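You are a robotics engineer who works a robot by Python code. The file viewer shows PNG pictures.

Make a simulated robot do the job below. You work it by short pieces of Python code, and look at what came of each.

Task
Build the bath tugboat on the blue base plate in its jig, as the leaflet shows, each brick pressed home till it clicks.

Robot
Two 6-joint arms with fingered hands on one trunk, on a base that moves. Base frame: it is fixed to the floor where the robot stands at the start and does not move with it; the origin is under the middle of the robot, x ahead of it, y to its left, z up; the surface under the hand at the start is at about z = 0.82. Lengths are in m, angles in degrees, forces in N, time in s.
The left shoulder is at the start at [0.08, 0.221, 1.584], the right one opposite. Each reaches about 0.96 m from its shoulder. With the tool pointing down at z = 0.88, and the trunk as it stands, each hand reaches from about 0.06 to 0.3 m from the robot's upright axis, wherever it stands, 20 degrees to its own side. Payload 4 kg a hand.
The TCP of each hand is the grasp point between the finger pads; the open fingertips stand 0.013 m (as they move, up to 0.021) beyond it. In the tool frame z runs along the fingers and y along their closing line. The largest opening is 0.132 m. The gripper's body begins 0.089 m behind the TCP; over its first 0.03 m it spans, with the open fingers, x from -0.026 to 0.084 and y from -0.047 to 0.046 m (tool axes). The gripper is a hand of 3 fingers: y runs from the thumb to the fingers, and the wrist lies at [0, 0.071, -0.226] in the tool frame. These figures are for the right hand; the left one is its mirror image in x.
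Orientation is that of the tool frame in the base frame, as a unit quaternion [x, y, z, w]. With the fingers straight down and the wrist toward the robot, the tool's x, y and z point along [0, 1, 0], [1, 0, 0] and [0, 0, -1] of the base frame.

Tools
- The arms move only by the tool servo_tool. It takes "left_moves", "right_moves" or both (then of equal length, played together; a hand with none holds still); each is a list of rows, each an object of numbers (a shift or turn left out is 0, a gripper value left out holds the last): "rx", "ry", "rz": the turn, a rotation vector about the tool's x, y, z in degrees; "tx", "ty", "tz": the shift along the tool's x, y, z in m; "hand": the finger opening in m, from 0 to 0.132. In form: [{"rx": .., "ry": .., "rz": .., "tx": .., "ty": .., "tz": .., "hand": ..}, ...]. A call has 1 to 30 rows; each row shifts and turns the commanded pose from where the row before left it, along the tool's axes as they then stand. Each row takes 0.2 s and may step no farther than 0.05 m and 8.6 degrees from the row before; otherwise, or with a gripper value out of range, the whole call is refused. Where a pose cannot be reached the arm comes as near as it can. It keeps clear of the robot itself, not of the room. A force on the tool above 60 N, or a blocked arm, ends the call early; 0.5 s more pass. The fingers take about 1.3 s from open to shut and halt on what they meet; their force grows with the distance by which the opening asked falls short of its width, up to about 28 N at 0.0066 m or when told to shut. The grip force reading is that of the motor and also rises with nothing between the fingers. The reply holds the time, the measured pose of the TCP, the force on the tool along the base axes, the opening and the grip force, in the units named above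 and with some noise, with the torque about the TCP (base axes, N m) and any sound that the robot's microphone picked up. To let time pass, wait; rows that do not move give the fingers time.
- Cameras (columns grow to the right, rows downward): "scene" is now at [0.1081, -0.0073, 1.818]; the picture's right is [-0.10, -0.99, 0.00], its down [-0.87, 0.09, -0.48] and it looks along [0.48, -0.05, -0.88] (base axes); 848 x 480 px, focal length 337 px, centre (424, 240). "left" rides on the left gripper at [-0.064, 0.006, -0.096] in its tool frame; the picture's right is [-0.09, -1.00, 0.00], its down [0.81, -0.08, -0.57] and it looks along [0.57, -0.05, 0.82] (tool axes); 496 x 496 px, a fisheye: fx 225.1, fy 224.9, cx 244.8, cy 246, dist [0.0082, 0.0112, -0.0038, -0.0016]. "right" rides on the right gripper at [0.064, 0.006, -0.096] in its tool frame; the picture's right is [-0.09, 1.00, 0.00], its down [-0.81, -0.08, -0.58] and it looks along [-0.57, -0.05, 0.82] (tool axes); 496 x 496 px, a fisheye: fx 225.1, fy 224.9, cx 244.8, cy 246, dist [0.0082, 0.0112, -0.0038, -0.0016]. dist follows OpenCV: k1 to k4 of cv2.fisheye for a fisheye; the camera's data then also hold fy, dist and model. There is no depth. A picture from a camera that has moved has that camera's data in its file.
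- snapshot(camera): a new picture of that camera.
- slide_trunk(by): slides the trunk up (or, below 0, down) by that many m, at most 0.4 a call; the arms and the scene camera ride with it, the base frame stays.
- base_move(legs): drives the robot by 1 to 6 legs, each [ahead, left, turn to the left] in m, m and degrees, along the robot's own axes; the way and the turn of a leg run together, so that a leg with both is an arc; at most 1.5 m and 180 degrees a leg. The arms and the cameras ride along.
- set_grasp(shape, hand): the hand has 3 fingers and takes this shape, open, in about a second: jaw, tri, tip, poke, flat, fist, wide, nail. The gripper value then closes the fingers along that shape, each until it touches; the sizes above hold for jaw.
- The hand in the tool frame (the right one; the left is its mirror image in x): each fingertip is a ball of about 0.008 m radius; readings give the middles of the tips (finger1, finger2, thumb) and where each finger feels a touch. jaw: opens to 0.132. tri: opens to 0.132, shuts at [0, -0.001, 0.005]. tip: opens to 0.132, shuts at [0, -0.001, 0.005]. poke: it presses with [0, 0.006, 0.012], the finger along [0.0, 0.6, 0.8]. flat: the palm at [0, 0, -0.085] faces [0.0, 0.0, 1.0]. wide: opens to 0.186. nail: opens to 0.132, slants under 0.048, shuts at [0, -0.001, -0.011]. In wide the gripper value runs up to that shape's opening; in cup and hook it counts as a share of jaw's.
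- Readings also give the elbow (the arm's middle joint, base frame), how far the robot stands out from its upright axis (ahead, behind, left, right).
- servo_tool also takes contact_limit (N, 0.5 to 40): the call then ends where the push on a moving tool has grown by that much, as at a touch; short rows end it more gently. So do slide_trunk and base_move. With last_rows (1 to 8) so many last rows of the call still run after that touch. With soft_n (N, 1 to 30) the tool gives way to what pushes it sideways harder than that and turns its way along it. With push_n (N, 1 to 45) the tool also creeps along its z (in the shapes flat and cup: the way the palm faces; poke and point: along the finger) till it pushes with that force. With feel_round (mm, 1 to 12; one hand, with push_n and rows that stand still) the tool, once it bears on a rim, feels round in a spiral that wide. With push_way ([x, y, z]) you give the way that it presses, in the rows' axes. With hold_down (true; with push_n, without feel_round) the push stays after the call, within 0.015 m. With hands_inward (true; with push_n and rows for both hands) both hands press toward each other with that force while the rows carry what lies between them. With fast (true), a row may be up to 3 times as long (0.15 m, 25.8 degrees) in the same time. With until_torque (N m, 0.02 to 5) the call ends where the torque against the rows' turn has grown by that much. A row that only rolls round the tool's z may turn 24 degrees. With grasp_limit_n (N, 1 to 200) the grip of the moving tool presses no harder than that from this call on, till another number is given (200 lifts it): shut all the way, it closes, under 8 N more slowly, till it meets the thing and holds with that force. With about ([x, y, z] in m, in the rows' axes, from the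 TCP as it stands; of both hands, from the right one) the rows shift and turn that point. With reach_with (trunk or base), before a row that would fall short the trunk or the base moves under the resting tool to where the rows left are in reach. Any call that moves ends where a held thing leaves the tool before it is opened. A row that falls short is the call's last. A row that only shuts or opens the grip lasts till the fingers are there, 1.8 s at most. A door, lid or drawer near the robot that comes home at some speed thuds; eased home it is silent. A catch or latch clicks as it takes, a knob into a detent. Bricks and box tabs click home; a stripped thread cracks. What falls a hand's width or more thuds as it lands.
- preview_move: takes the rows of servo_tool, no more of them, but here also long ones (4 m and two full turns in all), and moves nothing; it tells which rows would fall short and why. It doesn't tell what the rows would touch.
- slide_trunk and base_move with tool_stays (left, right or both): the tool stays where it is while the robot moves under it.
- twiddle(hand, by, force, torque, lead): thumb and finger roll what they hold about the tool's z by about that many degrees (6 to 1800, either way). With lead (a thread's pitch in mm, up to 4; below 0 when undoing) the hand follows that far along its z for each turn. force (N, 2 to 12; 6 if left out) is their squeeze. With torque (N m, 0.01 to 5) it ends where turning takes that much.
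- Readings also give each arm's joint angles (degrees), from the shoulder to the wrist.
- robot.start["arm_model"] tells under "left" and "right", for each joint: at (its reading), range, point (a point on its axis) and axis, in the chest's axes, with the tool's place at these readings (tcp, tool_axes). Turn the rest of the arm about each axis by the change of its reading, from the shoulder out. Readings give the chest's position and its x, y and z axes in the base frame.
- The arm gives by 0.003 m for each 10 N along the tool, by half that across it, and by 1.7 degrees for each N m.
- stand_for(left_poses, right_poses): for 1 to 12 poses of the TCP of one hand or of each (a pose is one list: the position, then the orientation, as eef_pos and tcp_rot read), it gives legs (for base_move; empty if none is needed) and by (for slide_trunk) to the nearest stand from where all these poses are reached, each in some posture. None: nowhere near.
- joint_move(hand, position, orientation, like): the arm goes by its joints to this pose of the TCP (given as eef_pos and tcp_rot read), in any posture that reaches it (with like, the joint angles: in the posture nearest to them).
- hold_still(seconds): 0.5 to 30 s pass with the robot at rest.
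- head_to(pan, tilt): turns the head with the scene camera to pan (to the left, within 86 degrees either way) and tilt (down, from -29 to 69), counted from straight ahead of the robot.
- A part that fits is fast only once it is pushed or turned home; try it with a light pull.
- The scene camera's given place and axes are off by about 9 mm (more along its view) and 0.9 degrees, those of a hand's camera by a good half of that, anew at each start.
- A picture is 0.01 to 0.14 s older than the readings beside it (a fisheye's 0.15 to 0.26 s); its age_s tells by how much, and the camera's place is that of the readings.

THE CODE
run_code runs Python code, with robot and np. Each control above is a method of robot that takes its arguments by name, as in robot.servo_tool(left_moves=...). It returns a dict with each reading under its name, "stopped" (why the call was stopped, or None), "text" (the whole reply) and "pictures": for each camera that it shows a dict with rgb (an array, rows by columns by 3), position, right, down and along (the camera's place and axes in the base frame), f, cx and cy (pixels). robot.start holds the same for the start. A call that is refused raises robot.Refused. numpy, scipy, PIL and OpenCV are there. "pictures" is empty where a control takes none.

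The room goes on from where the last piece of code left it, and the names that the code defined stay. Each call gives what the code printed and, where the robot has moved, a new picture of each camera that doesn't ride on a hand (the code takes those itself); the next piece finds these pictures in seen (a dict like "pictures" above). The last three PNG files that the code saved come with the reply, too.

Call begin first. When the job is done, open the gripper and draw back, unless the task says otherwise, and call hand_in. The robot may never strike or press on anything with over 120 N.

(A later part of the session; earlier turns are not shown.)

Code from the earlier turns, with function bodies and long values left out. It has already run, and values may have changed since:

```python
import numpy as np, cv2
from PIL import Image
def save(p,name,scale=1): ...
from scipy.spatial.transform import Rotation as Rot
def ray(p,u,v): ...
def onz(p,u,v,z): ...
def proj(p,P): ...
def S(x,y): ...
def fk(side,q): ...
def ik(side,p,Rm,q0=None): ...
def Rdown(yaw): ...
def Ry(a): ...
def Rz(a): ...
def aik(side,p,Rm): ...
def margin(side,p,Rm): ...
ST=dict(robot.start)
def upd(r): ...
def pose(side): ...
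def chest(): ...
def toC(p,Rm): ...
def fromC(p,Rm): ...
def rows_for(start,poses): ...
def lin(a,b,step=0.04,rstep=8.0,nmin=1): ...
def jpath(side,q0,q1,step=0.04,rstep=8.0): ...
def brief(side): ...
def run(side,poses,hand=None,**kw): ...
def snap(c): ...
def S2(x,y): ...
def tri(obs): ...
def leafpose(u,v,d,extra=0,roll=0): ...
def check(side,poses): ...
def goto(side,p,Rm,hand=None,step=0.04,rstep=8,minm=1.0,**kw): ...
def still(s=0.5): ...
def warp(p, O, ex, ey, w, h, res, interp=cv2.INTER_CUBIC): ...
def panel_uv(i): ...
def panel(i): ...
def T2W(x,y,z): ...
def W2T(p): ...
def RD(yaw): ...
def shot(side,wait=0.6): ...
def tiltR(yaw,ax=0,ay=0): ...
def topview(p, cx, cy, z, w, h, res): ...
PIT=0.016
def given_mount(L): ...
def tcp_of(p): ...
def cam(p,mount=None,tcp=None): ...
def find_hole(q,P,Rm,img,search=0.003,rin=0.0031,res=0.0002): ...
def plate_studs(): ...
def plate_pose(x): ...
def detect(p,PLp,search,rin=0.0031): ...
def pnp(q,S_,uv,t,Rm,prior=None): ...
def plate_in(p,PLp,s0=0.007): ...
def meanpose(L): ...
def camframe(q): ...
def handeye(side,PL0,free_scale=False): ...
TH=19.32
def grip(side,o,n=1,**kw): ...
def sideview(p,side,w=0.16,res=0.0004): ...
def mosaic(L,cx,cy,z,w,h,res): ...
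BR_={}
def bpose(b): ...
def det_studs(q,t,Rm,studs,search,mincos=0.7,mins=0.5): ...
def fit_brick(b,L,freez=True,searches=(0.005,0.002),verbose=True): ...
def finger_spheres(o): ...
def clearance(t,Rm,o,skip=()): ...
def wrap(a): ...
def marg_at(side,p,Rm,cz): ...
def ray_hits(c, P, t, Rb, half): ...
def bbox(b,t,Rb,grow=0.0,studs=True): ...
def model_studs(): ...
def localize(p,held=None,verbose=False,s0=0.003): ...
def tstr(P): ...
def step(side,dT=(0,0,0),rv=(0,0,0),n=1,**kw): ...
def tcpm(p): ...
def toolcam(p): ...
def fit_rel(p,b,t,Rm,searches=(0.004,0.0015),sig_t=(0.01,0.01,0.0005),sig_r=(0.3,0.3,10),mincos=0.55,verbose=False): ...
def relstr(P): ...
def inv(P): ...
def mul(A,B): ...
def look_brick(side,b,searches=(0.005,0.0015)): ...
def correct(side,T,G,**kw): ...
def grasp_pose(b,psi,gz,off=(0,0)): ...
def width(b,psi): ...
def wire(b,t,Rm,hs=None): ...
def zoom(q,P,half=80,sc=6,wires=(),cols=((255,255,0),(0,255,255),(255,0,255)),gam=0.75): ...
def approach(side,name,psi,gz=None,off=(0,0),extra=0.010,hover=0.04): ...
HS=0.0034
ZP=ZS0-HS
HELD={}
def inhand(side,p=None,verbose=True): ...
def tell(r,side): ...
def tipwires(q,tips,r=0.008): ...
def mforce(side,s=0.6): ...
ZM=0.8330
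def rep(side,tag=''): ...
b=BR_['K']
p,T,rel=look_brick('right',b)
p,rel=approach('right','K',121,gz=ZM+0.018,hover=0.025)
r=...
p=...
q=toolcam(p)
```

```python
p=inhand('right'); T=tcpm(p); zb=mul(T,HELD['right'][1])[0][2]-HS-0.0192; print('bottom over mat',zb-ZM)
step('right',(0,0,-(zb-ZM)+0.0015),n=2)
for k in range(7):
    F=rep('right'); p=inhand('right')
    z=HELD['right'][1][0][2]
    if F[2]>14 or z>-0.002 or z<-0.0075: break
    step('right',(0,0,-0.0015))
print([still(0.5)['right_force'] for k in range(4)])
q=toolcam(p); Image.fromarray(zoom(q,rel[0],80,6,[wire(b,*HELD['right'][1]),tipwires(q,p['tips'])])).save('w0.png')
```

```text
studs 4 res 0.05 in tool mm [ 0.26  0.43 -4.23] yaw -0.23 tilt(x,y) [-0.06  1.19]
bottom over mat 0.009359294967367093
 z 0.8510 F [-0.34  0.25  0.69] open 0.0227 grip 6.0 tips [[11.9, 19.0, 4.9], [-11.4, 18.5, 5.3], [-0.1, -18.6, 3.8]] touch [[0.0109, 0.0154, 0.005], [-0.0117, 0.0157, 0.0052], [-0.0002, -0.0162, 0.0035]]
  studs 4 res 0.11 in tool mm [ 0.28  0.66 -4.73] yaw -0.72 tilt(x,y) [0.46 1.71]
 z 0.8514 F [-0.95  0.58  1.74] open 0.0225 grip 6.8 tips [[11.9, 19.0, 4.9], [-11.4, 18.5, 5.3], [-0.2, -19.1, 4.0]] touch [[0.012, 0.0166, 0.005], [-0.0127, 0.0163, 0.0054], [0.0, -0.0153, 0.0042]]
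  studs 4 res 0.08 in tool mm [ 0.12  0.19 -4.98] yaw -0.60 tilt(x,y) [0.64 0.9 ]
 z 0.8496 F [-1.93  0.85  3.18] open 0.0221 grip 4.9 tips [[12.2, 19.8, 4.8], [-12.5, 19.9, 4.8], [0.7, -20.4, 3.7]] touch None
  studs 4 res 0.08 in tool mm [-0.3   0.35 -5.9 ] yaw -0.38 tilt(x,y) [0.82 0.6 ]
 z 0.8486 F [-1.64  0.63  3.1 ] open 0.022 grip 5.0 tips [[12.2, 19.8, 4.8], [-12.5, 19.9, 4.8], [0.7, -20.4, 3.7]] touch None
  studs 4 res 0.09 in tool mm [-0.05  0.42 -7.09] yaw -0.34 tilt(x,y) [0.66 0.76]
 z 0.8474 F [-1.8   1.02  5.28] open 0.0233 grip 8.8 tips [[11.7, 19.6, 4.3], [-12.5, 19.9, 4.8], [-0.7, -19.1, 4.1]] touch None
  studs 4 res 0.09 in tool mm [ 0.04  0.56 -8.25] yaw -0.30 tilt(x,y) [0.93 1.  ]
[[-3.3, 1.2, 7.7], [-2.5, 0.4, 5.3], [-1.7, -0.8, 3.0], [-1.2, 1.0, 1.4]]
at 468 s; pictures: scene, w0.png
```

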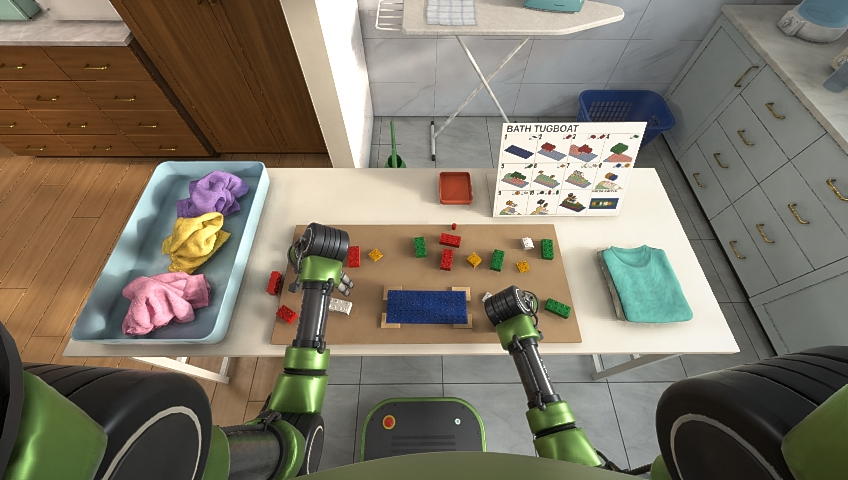

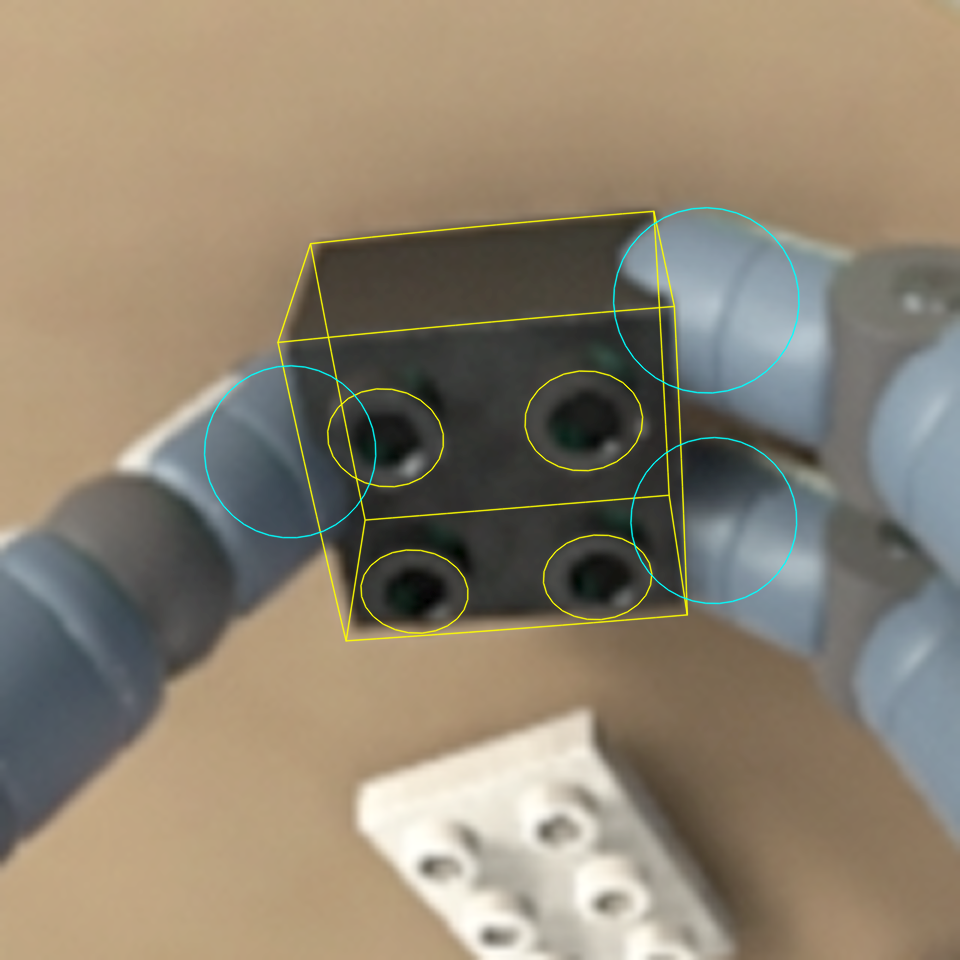

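```python
grip('right',0.042,2); HELD.pop('right'); p,T,rel=look_brick('right',b); print(b['x'],b['y'],b['yaw'])
step('right',(0,0,0.035),n=3); grip('right',0.004,3); p,T,rel=look_brick('right',b)
correct('right',T,grasp_pose(b,121,b['z']+0.0165))
for k in range(12):
    F=rep('right')
    if F[2]>22: break
    step('right',(0,0,-0.002))
print([still(0.5)['right_force'] for k in range(4)])
p=shot('right'); q=toolcam(p); Image.fromarray(zoom(q,rel[0],80,6,[wire(b,*mul(inv(tcpm(p)),bpose(b))),tipwires(q,p['tips'])])).save('w0.png')
step('right',(0,0,0.04),n=6); grip('right',0.05,2); p,T,rel=look_brick('right',b); print(b['x'],b['y'],b['yaw'])
```

```text
studs 4 res 0.17 in tool mm [ 0.25  0.83 -8.41] yaw 0.66 tilt(x,y) [-0.15  0.18]
-0.04440256175019647 -0.22408379039677706 -59.15328951742385
  studs 1 res 0.00 in tool mm [ 0.1   1.66 25.06] yaw 0.87 tilt(x,y) [-0.09  0.21]
 z 0.8724 F [-0.2   0.1  -0.11] open 0.003 grip 0.0 tips [[12.3, 10.2, 5.5], [-11.5, 10.4, 5.6], [-0.1, -11.4, 4.3]] touch None
 z 0.8707 F [-0.04 -0.16  0.19] open 0.003 grip 0.0 tips [[12.3, 10.2, 5.5], [-11.5, 10.4, 5.6], [-0.1, -11.4, 4.3]] touch None
 z 0.8697 F [-0.98  0.09  3.91] open 0.0034 grip 0.0 tips [[11.3, 9.6, 5.4], [-11.5, 10.4, 5.6], [-0.1, -11.4, 4.3]] touch None
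 z 0.8698 F [-1.32  0.78  8.78] open 0.0037 grip 0.0 tips [[11.3, 9.6, 5.4], [-11.5, 10.4, 5.6], [-0.1, -12.0, 5.4]] touch [[0.0094, 0.0089, 0.0142], [-0.0092, 0.0078, 0.0125], [0.0048, -0.0134, 0.0148]]
 z 0.8680 F [-2.59  1.35 11.86] open 0.004 grip 0.0 tips [[11.3, 9.6, 5.4], [-11.5, 10.4, 5.6], [-0.1, -12.0, 5.4]] touch [[0.0087, 0.0088, 0.0128], [-0.0099, 0.0075, 0.0133], [0.0053, -0.0136, 0.0145]]
 z 0.8682 F [-3.99  1.8  16.46] open 0.0045 grip 0.1 tips [[11.3, 9.6, 5.4], [-11.5, 10.4, 5.6], [-0.1, -12.0, 5.4]] touch [[0.0101, 0.0093, 0.0127], [-0.0085, 0.0089, 0.0126], [-0.0005, -0.0134, 0.0154]]
 z 0.8677 F [-4.28  2.85 19.38] open 0.005 grip 0.1 tips [[11.3, 9.6, 5.4], [-11.9, 9.6, 3.7], [-0.1, -12.0, 5.4]] touch None
 z 0.8675 F [-4.91  2.53 21.78] open 0.0054 grip 0.1 tips [[11.3, 9.6, 5.4], [-11.9, 9.6, 3.7], [-0.1, -12.0, 5.4]] touch [[0.0092, 0.0082, 0.0117], [-0.0101, 0.009, 0.0123], [0.0, -0.0138, 0.0151]]
 z 0.8638 F [-2.5  -0.14 20.83] open 0.0055 grip 0.0 tips [[12.0, 9.2, 4.1], [-12.4, 8.7, 3.9], [-0.3, -10.7, 3.3]] touch [[0.011, 0.0088, 0.0087], [-0.0126, 0.0092, 0.0091], [0.0, -0.0109, 0.0132]]
 z 0.8610 F [ 3.46 -2.66 15.68] open 0.0049 grip 5.5 tips [[12.8, 3.4, 2.1], [-12.0, 4.3, 1.9], [-0.8, -7.8, 2.4]] touch None
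 z 0.8609 F [-0.22 -2.12 22.08] open 0.0046 grip 4.8 tips [[12.4, 2.2, 2.2], [-12.0, 4.3, 1.9], [-0.1, -8.3, 3.2]] touch None
[[-2.1, 0.5, 25.2], [1.0, -2.5, 21.8], [0.7, -1.1, 15.6], [2.2, -1.1, 12.5]]
STOPPED stopped in row 6 (right hand): the held thing left the tool; the commanded pose is now the measured one
  studs 4 res 0.12 in tool mm [ 0.22  2.79 21.98] yaw 0.43 tilt(x,y) [ 0.12 -0.18]
-0.047421722977027556 -0.22187923186041197 -59.85599870076754
at 498 s; pictures: scene, w0.png
```

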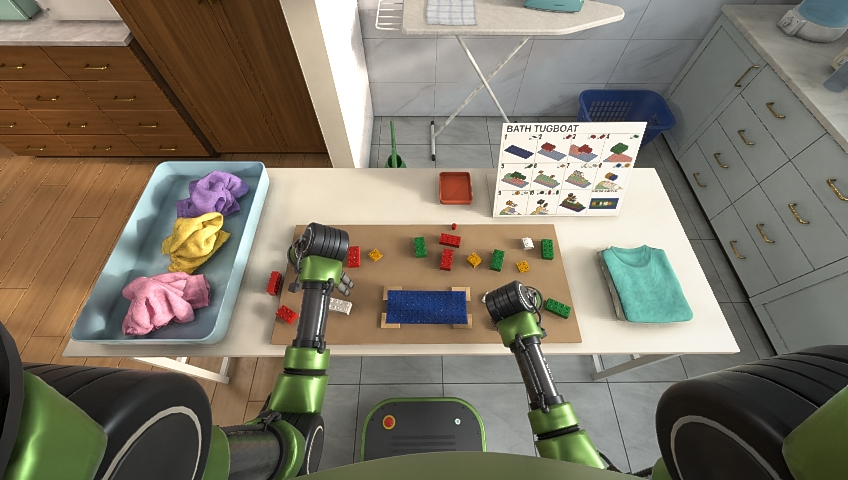

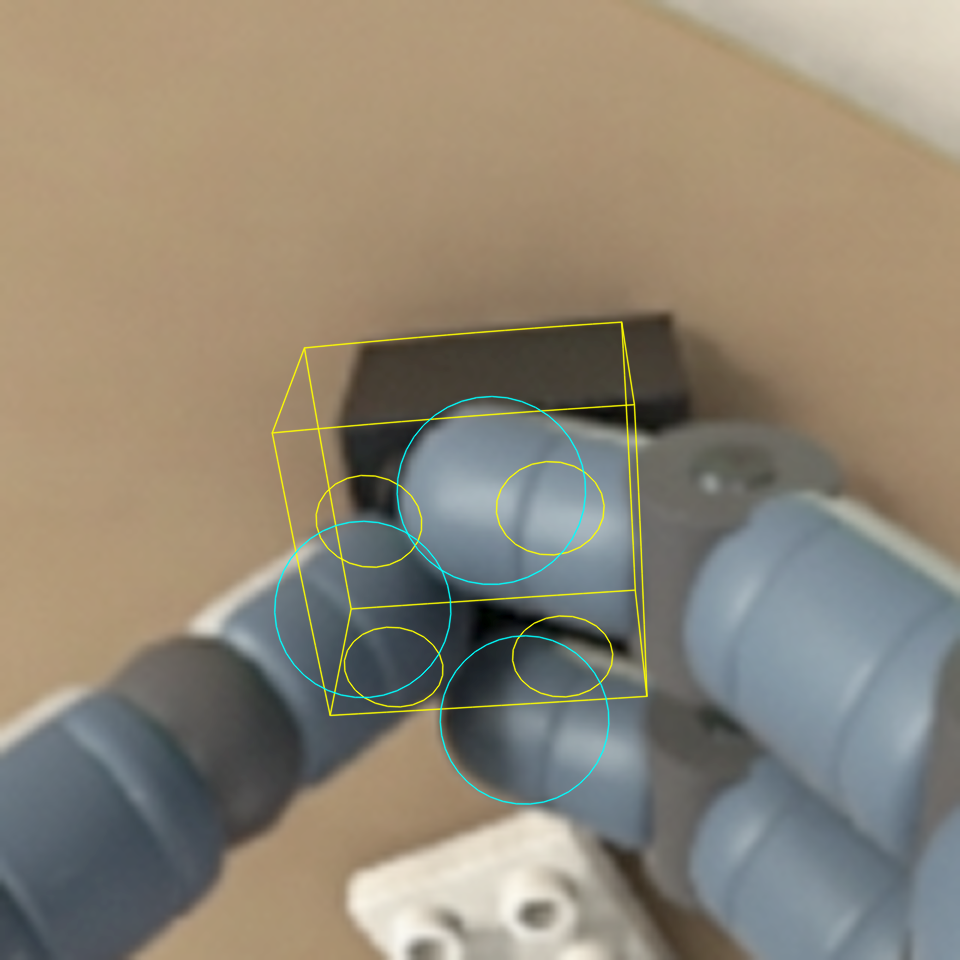

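```python
step('right',(0,0,0.06),n=3); goto('right',T2W(0.0,-0.27,0.95),RD(140))
def close_lift(side,name,rel,w,sq=0.011,lim=16,lift=0.012):
    b=BR_[name]; HELD[side]=(b,rel)
    r=upd(robot.servo_tool(**{side+'_moves':[dict(hand=w-sq,tz=-0.0002),dict(tz=-0.0002),dict(tz=-lift/3),dict(tz=-lift/3),dict(tz=-lift/3)]},grasp_limit_n=lim))
    if r['stopped']: print('STOPPED',r['stopped'])
    rep(side,'held'); p=shot(side)
    t,Rm,n,res=fit_rel(p,b,*rel,searches=(0.004,0.001),sig_t=(0.003,0.003,0.002),sig_r=(2,2,5),verbose=True)
    ok=n>=max(1,len(b['studs'])//2) and res<0.5
    if ok: HELD[side]=(b,(t,Rm)); b['on']='hand'
    return ok,p
def show(side,p,name='w0.png',half=90,sc=6,target=None):
    q=toolcam(p); W_=[]; c=np.zeros(3)
    if side in HELD:
        b,rel=HELD[side]; W_.append(wire(b,*rel)); c=rel[0]
        if target is not None: W_.append(wire(b,*mul(inv(p['loc']),target)))
    Image.fromarray(zoom(q,c,half,sc,W_)).save(name)
def target(ic,jc,base,b,yaw):
    return T2W((jc-2.5)*PIT,(6.5-ic)*PIT,ZP+base+b['h']+HS),Rz(np.radians(yaw+TH))
def sym_target(side,TG,psi):
    """turn the target by the piece's symmetry so that the tool's yaw is near psi"""
    b,rel=HELD[side]; best=None
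    for k in (range(4) if b['nx']==b['ny'] and b['kind']!='s' else (0,2) if b['kind']!='s' else (0,)):
        T_=(TG[0],TG[1]@Rz(k*np.pi/2)); G=mul(T_,inv(rel)); e=abs(wrap(np.degrees(np.arctan2(G[1][1,1],G[1][0,1]))-TH-psi))
        if best is None or e<best[0]: best=(e,T_)
    assert best[0]<10,best[0]
    return best[1]
def measure(side,TG,verbose=True):
    p=inhand(side,verbose=False); T=localize(p,HELD[side]); b,rel=HELD[side]; B=mul(T,rel)
    RT=Rz(np.radians(TH)); bot=np.array([0,0,-HS-b['h']])
    e=RT.T@((B[0]+B[1]@bot)-(TG[0]+TG[1]@bot)); rv=np.degrees(RT.T@Rot.from_matrix(B[1]@TG[1].T).as_rotvec())
    if verbose: print('  bottom err mm',(e*1000).round(2),'rot',rv.round(2),'| n',p['nloc'],'rel',(rel[0]*1000).round(1),'F',ST.get(side+'_mean force'),'grip',ST[side+'_grip_force'])
    return p,T,e,rv
def servo_to(side,TG,off,tol=0.0004,rtol=0.5,tries=5,ztol=0.0008):
    RT=Rz(np.radians(TH)); off=np.array(off,float)
    for k in range(tries+1):
        p,T,e,rv=measure(side,TG); d=e-off
        if (np.abs(d[:2]).max()<tol and abs(d[2])<ztol and abs(rv[2])<rtol and np.abs(rv[:2]).max()<1.0) or k==tries: break
        correct(side,T,mul((TG[0]+RT@off,TG[1]),inv(HELD[side][1])),step=0.006)
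    return p,T,e,rv
p,rel=approach('left','R2',-84,gz=ZM+0.0185)
ok,p=close_lift('left','R2',rel,0.032); print(ok)
if ok:
    step('left',(0,0,0.04),n=2)
    TG=sym_target('left',target(1.5,2.5,0,BR_['R2'],0),-90); G=mul(TG,inv(HELD['left'][1]))
    goto('left',G[0]+[0,0,0.035],G[1])
    p,T,e,rv=servo_to('left',TG,(0,0,0.010)); show('left',p,target=TG,half=120,sc=5)
```

```text
clearance (np.float64(0.0060642380940837525), 'P1')
  studs 8 res 0.05 in tool mm [-0.5   0.54 35.43] yaw -0.28 tilt(x,y) [-0.19 -0.01]
  studs 8 res 0.11 in tool mm [ 0.59 -0.45 15.74] yaw 0.08 tilt(x,y) [ 0.24 -0.03]
  studs 8 res 0.11 in tool mm [-0.05 -0.36 -2.86] yaw 0.13 tilt(x,y) [ 0.24 -0.01]
  studs 8 res 0.06 in tool mm [ 0.16 -0.48 -4.8 ] yaw 0.07 tilt(x,y) [-0.23 -0.15]
grasp error mm [ 0.18 -0.47 -0.7 ] zseen 0.8557
held z 0.8630 F [ 0.22 -0.14 -0.1 ] open 0.0241 grip 13.4 tips [[-11.9, 17.8, 5.4], [12.0, 17.6, 4.5], [-0.5, -18.6, 2.7]] touch [[-0.012, 0.016, 0.0051], [0.0116, 0.0161, 0.0049], [-0.0003, -0.0161, 0.0028]]
  studs 8 res 0.08 in tool mm [ 0.22 -0.11 -3.99] yaw 0.09 tilt(x,y) [-0.66  2.66]
True
  bottom err mm [-1.63  0.34 37.35] rot [-0.38 -0.05 -0.42] | n 35 rel [ 0.2  0.  -4.1] F [-0.14, -0.51, -0.01] grip 13.3
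  bottom err mm [-0.86 -1.61  8.16] rot [ 0.12  0.17 -0.08] | n 25 rel [ 0.2  0.  -4.2] F [0.39, 0.23, -0.04] grip 13.0
  bottom err mm [ 0.44  0.69 10.1 ] rot [ 0.2   0.16 -0.04] | n 24 rel [ 0.2  0.  -4.2] F [0.06, -0.05, 0.02] grip 13.4
  bottom err mm [ 0.48 -0.39  9.94] rot [-0.18  0.03 -0.09] | n 23 rel [ 0.2  0.  -4.2] F [-0.16, 0.11, -0.27] grip 13.3
  bottom err mm [ 0.52 -0.4   9.98] rot [-0.18  0.04 -0.09] | n 23 rel [ 0.2  0.  -4.2] F [-0.04, -0.13, 0.18] grip 13.3
  bottom err mm [-0.63  0.77  9.92] rot [-0.21 -0.05 -0.09] | n 23 rel [ 0.2  0.  -4.2] F [-0.51, -0.14, -0.11] grip 13.3
at 521 s; pictures: scene, w0.png
```

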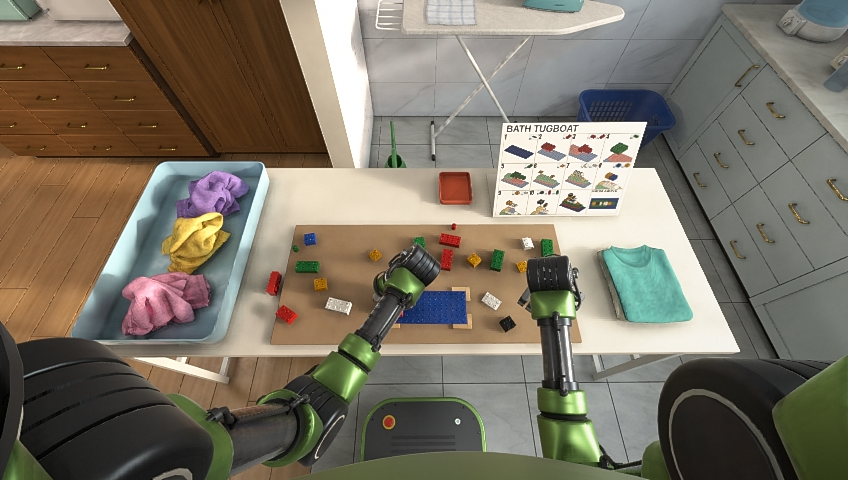

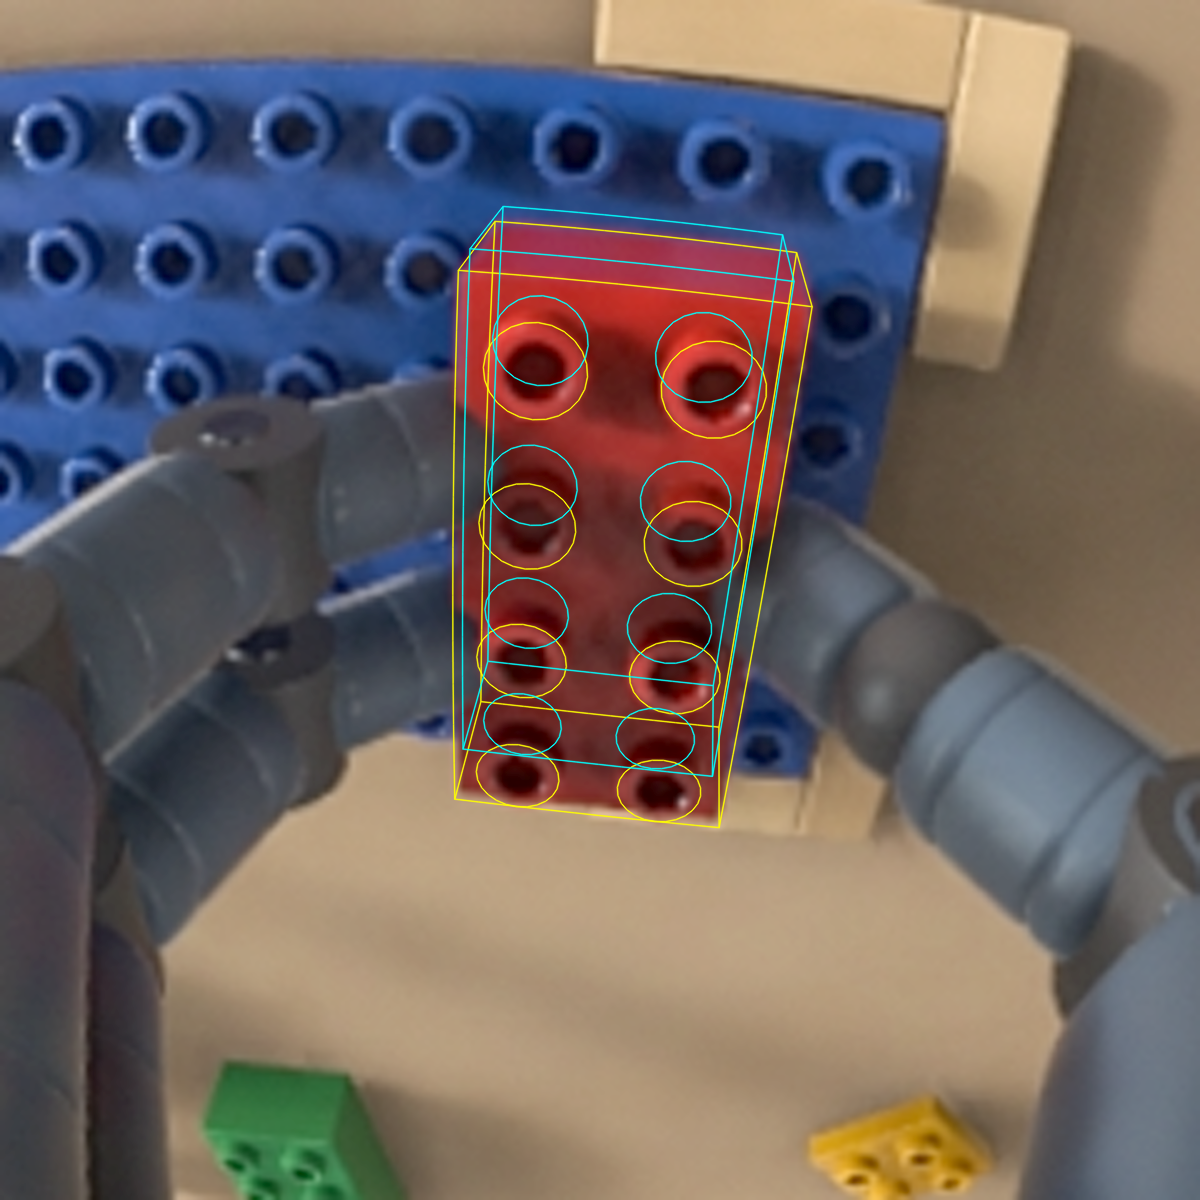

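```python
def nudge(side,e,rv,off,gain=0.7,dz=None,**kw):
    d=-(e-np.array(off,float)); d[:2]*=gain
    if dz is not None: d[2]=dz
    b,rel=HELD[side]; t,Rm=pose(side); RT=Rz(np.radians(TH)); c=t+Rm@(rel[0]+rel[1]@[0,0,-HS-b['h']])
    rr=np.where(np.abs(rv)>[0.6,0.6,0.3],-rv*0.7,0); dR=Rot.from_rotvec(RT@np.radians(rr)).as_matrix()
    return run(side,lin((t,Rm),(c+dR@(t-c)+RT@d,dR@Rm),0.003,8),**kw)
for z in (0.006,0.0045):
    nudge('left',e,rv,(0,0,z)); p,T,e,rv=measure('left',TG)
for k in range(4):
    if np.abs(e[:2]).max()<0.00045: break
    nudge('left',e,rv,(0,0,0.0045)); p,T,e,rv=measure('left',TG)
for k in range(5):
    nudge('left',e,rv,(0,0,0),dz=-0.001); print([l for l in ST['text'].split('\n') if 'sound' in l.lower() or 'click' in l.lower()]); p,T,e,rv=measure('left',TG)
    if ST['left_mean force'][2]>2.0: break
show('left',p,target=TG,half=120,sc=5)
```

```text
bottom err mm [0.04 0.44 5.8 ] rot [-0.11 -0.04 -0.07] | n 22 rel [ 0.2  0.  -4.2] F [-0.33, -0.22, -0.25] grip 13.0
  bottom err mm [-0.06  0.02  4.24] rot [-0.07 -0.01 -0.07] | n 21 rel [ 0.2  0.  -4.2] F [0.19, 0.01, -0.12] grip 13.3
[]
  bottom err mm [-0.01  0.18  3.5 ] rot [-0.35 -0.02  0.11] | n 22 rel [ 0.1 -0.3 -2.3] F [-0.02, -0.6, 3.93] grip 16.2
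at 525 s; pictures: scene, w0.png
```

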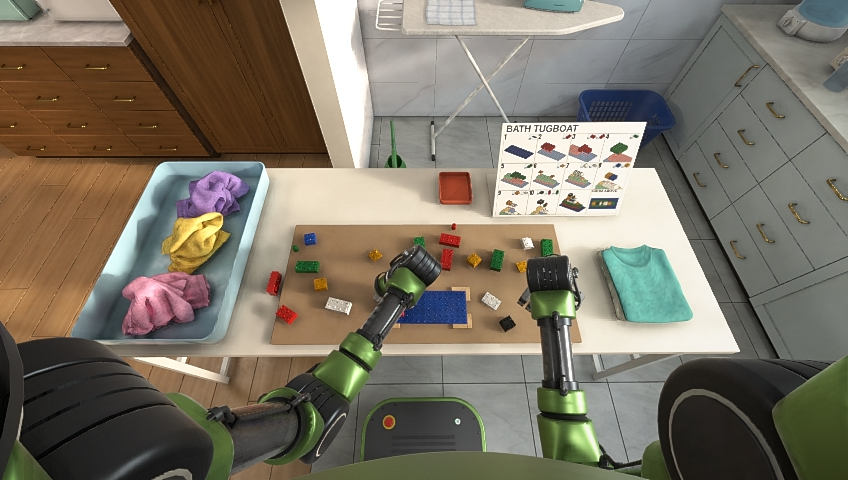

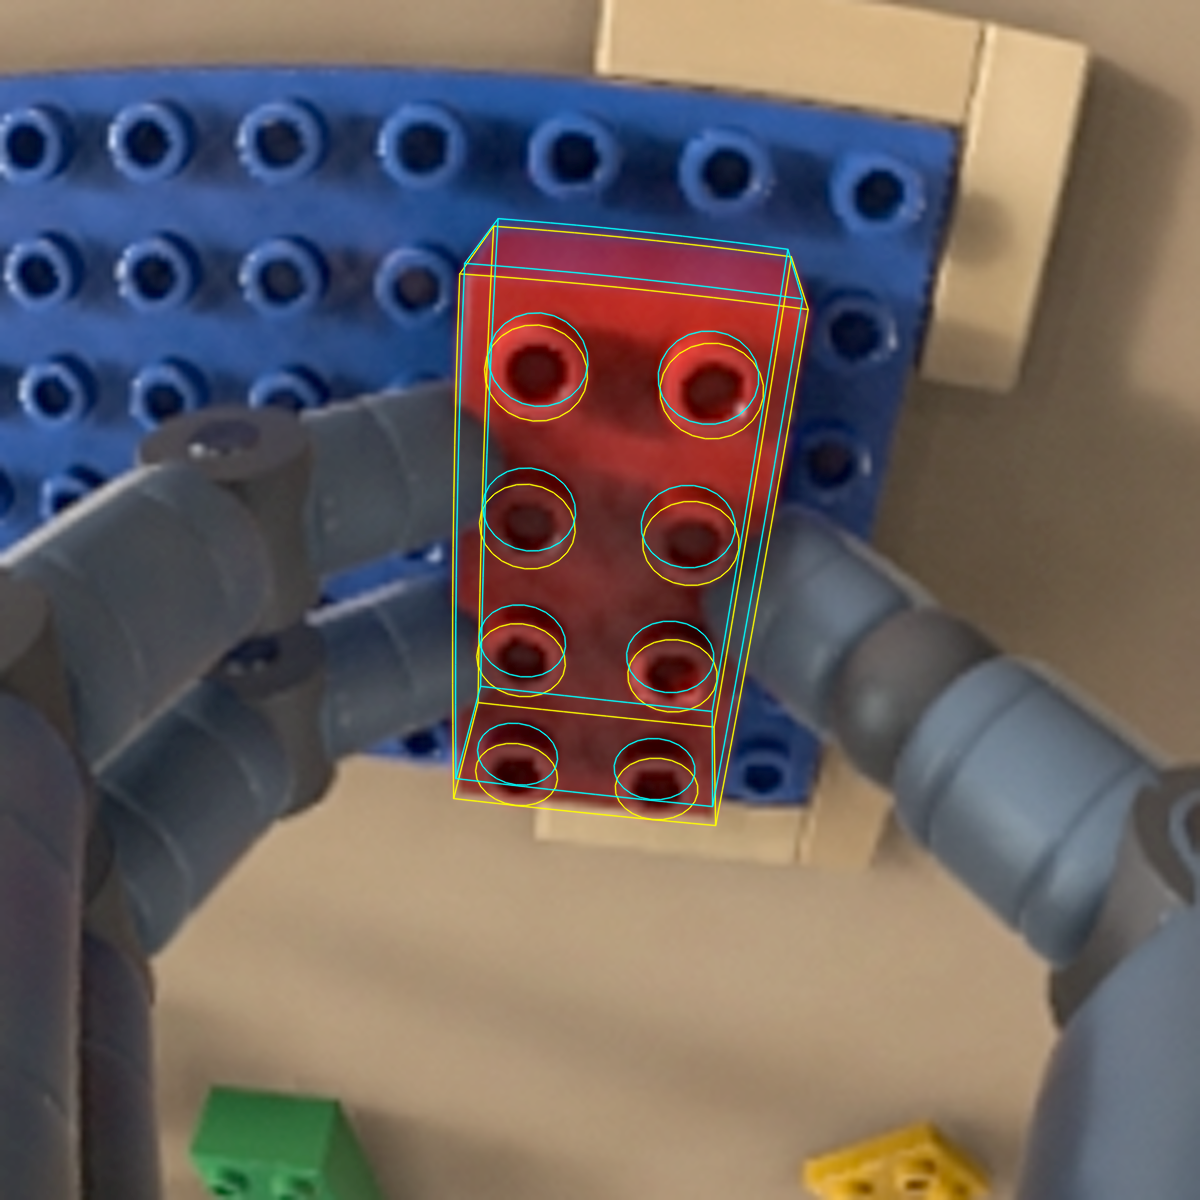

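```python
def sounds(r): 
    L=[l for l in r['text'].split('\n') if any(w in l.lower() for w in('sound','click','heard','thud','microphone'))]
    if L: print('  SOUND',L)
    return L
_upd0=upd
SND=[]
def upd(r):
    _upd0(r); L=sounds(r)
    if L: SND.append((r.get('time'),L))
    return r
def state(side,b,TG,guess=None,verbose=True,s0=0.004,p=None):
    """pose of a piece that lies at the target (not held), against the plate"""
    p=shot(side) if p is None else p
    B0=(TG[0]+[0,0,0.002],TG[1]) if guess is None else guess
    T=localize(p,(b,mul(inv(tcpm(p)),B0)))
    t,Rm,n,res=fit_rel(p,b,*mul(inv(T),B0),searches=(s0,0.001),sig_t=(0.003,0.003,0.003),sig_r=(2,2,5))
    B=mul(T,(t,Rm)); RT=Rz(np.radians(TH)); e=RT.T@(B[0]-TG[0]); rv=np.degrees(RT.T@Rot.from_matrix(B[1]@TG[1].T).as_rotvec())
    if verbose: print('  %s top err mm'%b['n'],(e*1000).round(2),'rot',rv.round(2),'| studs',n,'res %.2f'%res,'nloc',p['nloc'])
    p['B']=B
    return p,T,e,rv
def showB(p,b,TG,name='w0.png',half=120,sc=5):
    q=cam(p,tcp=p['loc']); Image.fromarray(zoom(q,TG[0],half,sc,[wire(b,*p['B']),wire(b,*TG)])).save(name)
b=BR_['R2']
grip('left',0.042,2); HELD.pop('left')
p,T,e,rv=state('left',b,TG); showB(p,b,TG)
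```

```text
R2 top err mm [0.24 1.65 0.98] rot [-3.12 -0.27  0.04] | studs 8 res 0.15 nloc 24
at 527 s; pictures: scene, w0.png
```

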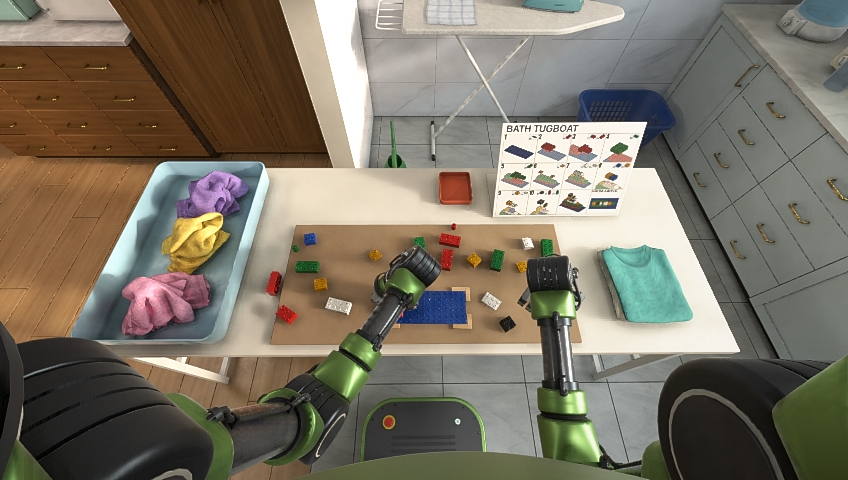

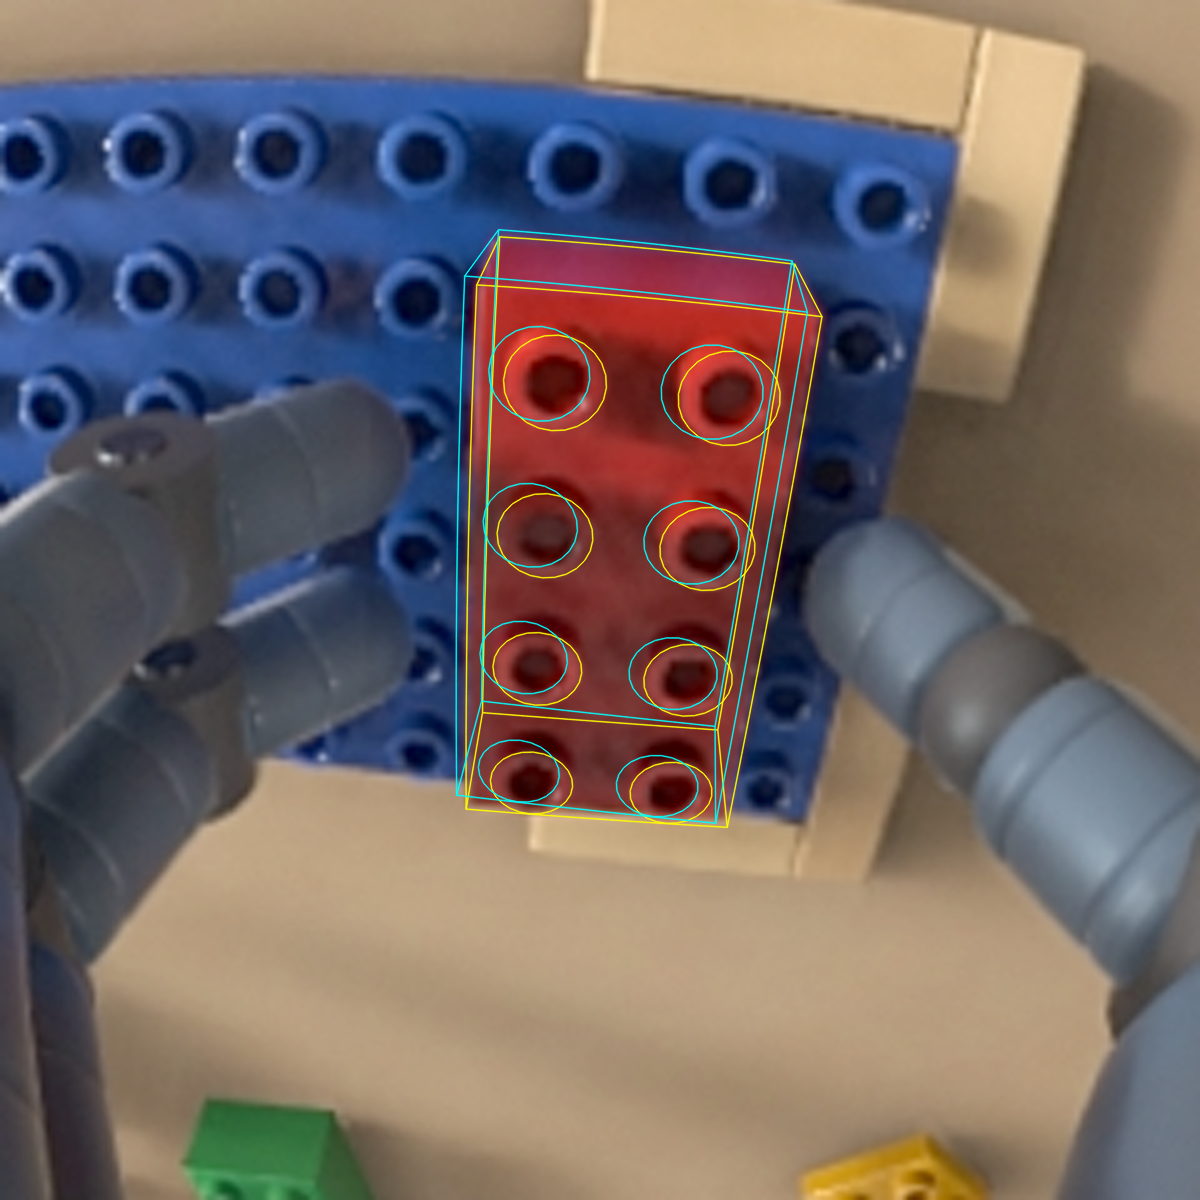

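```python
def tool_over(side,TG,psi,dz,off=(0,0)):
    Rm=RD(psi); return TG[0]+[0,0,dz]+Rz(np.radians(TH))@[off[0],off[1],0],Rm
def press(side,TG,psi,o=0.004,Fmax=22,off=(0,0),st=0.002,z0=0.0185,quiet=False,shape=None):
    n0=len(SND)
    step(side,(0,0,max(0,TG[0][2]+0.026-pose(side)[0][2])),n=2)
    if shape: upd(robot.set_grasp(shape=shape,hand=side))
    goto(side,*tool_over(side,TG,psi,0.026,off),hand=o,minm=-1)
    p=shot(side); T=localize(p); correct(side,T,tool_over(side,TG,psi,z0,off),step=0.005)
    for k in range(16):
        step(side,(0,0,-st)); F,r=mforce(side,0.5)
        if not quiet: print('  z over studs %.1f'%((ST[side+'_eef_pos'][2]-TG[0][2])*1000),'F',F,'tips z',(np.array(ST[side+'_fingertips'])[:,2]*1000).round(1))
        if F[2]>Fmax or len(SND)>n0 or ST[side+'_eef_pos'][2]-TG[0][2]<0.006: break
    return len(SND)>n0
ck=press('left',TG,-90); print(ck); print(ST['text'])
step('left',(0,0,0.02),n=4); grip('left',0.07,1)
p,T,e,rv=state('left',b,TG); showB(p,b,TG)
```

```text
z over studs 16.9 F [ 0.   -0.16  0.42] tips z [4.8 4.2 3.7]
  z over studs 15.7 F [ 0.21 -0.67  2.68] tips z [4.6 4.2 3.7]
  z over studs 15.1 F [-0.66 -2.47  6.76] tips z [4.6 4.2 3.7]
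  z over studs 13.4 F [-0.29 -2.4  10.55] tips z [4.6 6.2 3.7]
  z over studs 13.9 F [-0.12 -2.17 14.32] tips z [2.9 6.2 3.7]
  SOUND ['heard: click']
  z over studs 11.1 F [-0.78 -0.95 13.04] tips z [3.8 6.  3.7]
True
time: 537.1
left_eef_pos: [0.6658, -0.0147, 0.8733]
left_tcp_rot: [0.985, 0.172, 0.002, 0.003]
left_force: [-0.6, -0.5, 13.0]
left_mean force: [-0.78, -0.95, 13.04]
left_torque: [-0.11, -0.13, -0.02]
left_opening: 0.0059
left_grip_force: 9.6
left_shape: jaw
left_fingertips: [[-0.0116, 0.0043, 0.0038], [0.0117, 0.0142, 0.006], [0.0, -0.0109, 0.0037]]
left_touch: [-, [0.0094, 0.0112, 0.0129], [0.0008, -0.0115, 0.0138]]
left_joint angles: [-32.7, 3.1, 0.0, 85.5, -34.8, -108.5, -63.3]
left_elbow: [0.3539, -0.0053, 1.1454]
right_eef_pos: [0.7805, -0.3461, 0.9516]
right_tcp_rot: [-0.566, 0.824, 0.0, 0.001]
right_force: [-0.1, -0.5, -0.6]
right_mean force: [-0.31, 0.32, 0.01]
right_torque: [0.0, -0.03, 0.0]
right_opening: 0.0496
right_grip_force: 0.0
right_shape: jaw
right_fingertips: [[0.0123, 0.0336, 0.0047], [-0.0121, 0.0323, 0.004], [-0.0006, -0.0342, 0.0043]]
right_joint angles: [2.2, -16.0, 0.0, 117.3, -25.5, -70.1, -138.7]
right_elbow: [0.3882, -0.4304, 1.1461]
trunk travel left (down, up): [-0.77, 0.07]
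robot x, y, heading: [0.2985, -0.2302, 19.9]
stands out: [0.47, 0.29, 0.319, 0.348]
chest position: [0.3004, -0.2294, 1.5175]
chest axes: [[0.937, 0.3493, -0.0004], [-0.3493, 0.937, 0.0006], [0.0006, -0.0004, 1.0]]
head pan, tilt: [0.1, 59.9]
  R2 top err mm [ 0.1  -0.05  0.26] rot [-0.05  0.22  0.02] | studs 8 res 0.12 nloc 43
at 540 s; pictures: scene, w0.png
```

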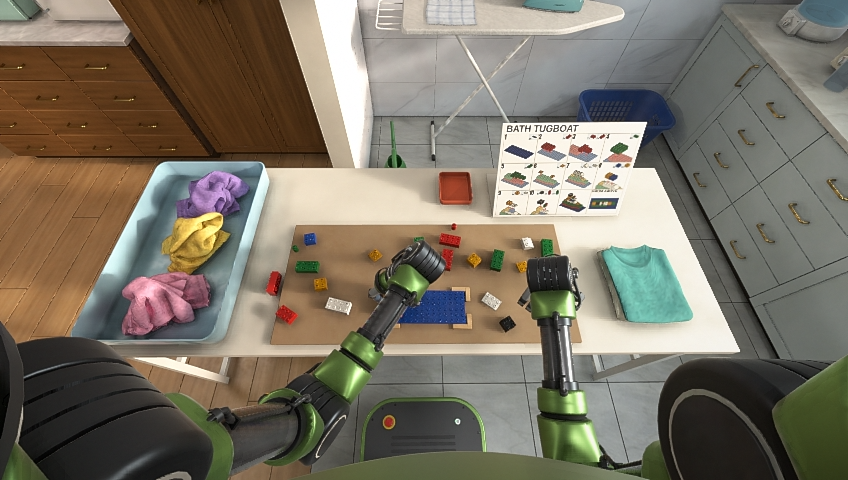

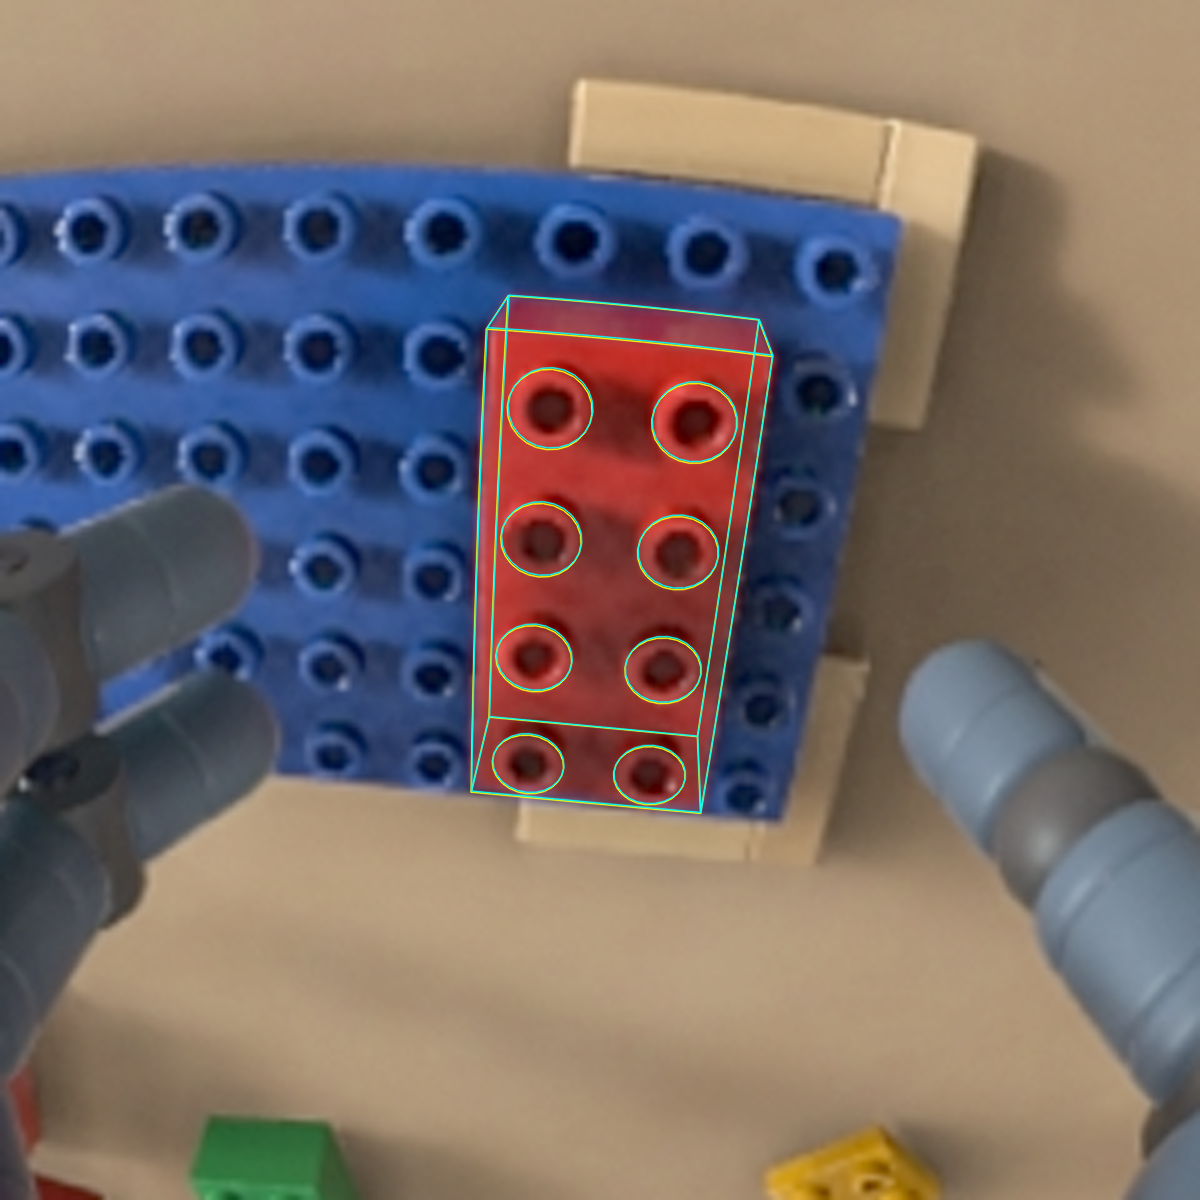

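```python
def seat(b,TG):
    w=W2T(TG[0]); b.update(on='model',x=w[0],y=w[1],z=w[2],yaw=np.degrees(np.arctan2(TG[1][1,0],TG[1][0,0]))-TH)
seat(b,TG)
PARK={'left':((0.02,0.27,0.98),-125),'right':((0.02,-0.27,0.98),125)}
def park(side):
    t,Rm=pose(side); P,yaw=PARK[side]
    goto(side,T2W(P[0],P[1],max(P[2],t[2])),RD(yaw),minm=-1)
def trunk_to(cz):
    d=cz-ST['chest position'][2]
    if abs(d)>0.008: upd(robot.slide_trunk(by=float(d)))
step('left',(0,0,0.02)); park('left')
goto('right',T2W(0.12,-0.12,1.0),RD(115))
trunk_to(1.46); brief('left'); brief('right')
p,rel=approach('right','R4',77,gz=ZM+0.0195,off=(0.0015,0))
ok,p=close_lift('right','R4',rel,0.064); print(ok); show('right',p,half=110,sc=5)
```

```text
left t 545.6 p [0.6242 0.174  0.9214] yaw -105.9 z [ 0.008 -0.001 -1.   ] F [0.7, 0.3, 0.0] open 0.0697 grip 0.1 q [-2.8, -8.4, 0.0, 115.6, -32.7, -83.3, -126.5] stopped None
right t 545.6 p [ 0.8439 -0.1634  0.9431] yaw 134.7 z [ 0.    -0.006 -1.   ] F [-0.1, -0.2, -0.6] open 0.0496 grip 0.2 q [-20.4, 11.8, 0.0, 96.0, -41.1, -101.1, -104.6] stopped None
clearance (np.float64(0.013885029677743545), 'G2')
  studs 8 res 0.09 in tool mm [-0.54 -2.76 35.68] yaw 0.12 tilt(x,y) [-0.03  0.14]
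  studs 8 res 0.09 in tool mm [-1.09  0.18 16.59] yaw 0.23 tilt(x,y) [-0.01  0.18]
  studs 8 res 0.14 in tool mm [-3.5   1.97 -4.26] yaw -0.22 tilt(x,y) [-0.01  0.06]
  studs 8 res 0.13 in tool mm [-1.16  0.22 -2.35] yaw -0.20 tilt(x,y) [-0.03  0.17]
  studs 8 res 0.12 in tool mm [-0.82 -0.25 -2.79] yaw 0.26 tilt(x,y) [0.11 0.11]
grasp error mm [ 0.68 -0.24  0.31] zseen 0.8566
held z 0.8657 F [-0.25  0.    0.16] open 0.0533 grip 1.9 tips [[12.0, 34.4, 5.7], [-12.7, 34.9, 5.7], [-0.8, -36.0, 4.1]] touch [[0.0114, 0.0319, 0.0062], [-0.0125, 0.032, 0.0064], [-0.0004, -0.0316, 0.0045]]
  studs 8 res 0.08 in tool mm [-0.56 -0.05 -1.26] yaw 0.28 tilt(x,y) [0.22 0.4 ]
True
at 559 s; pictures: scene, w0.png
```

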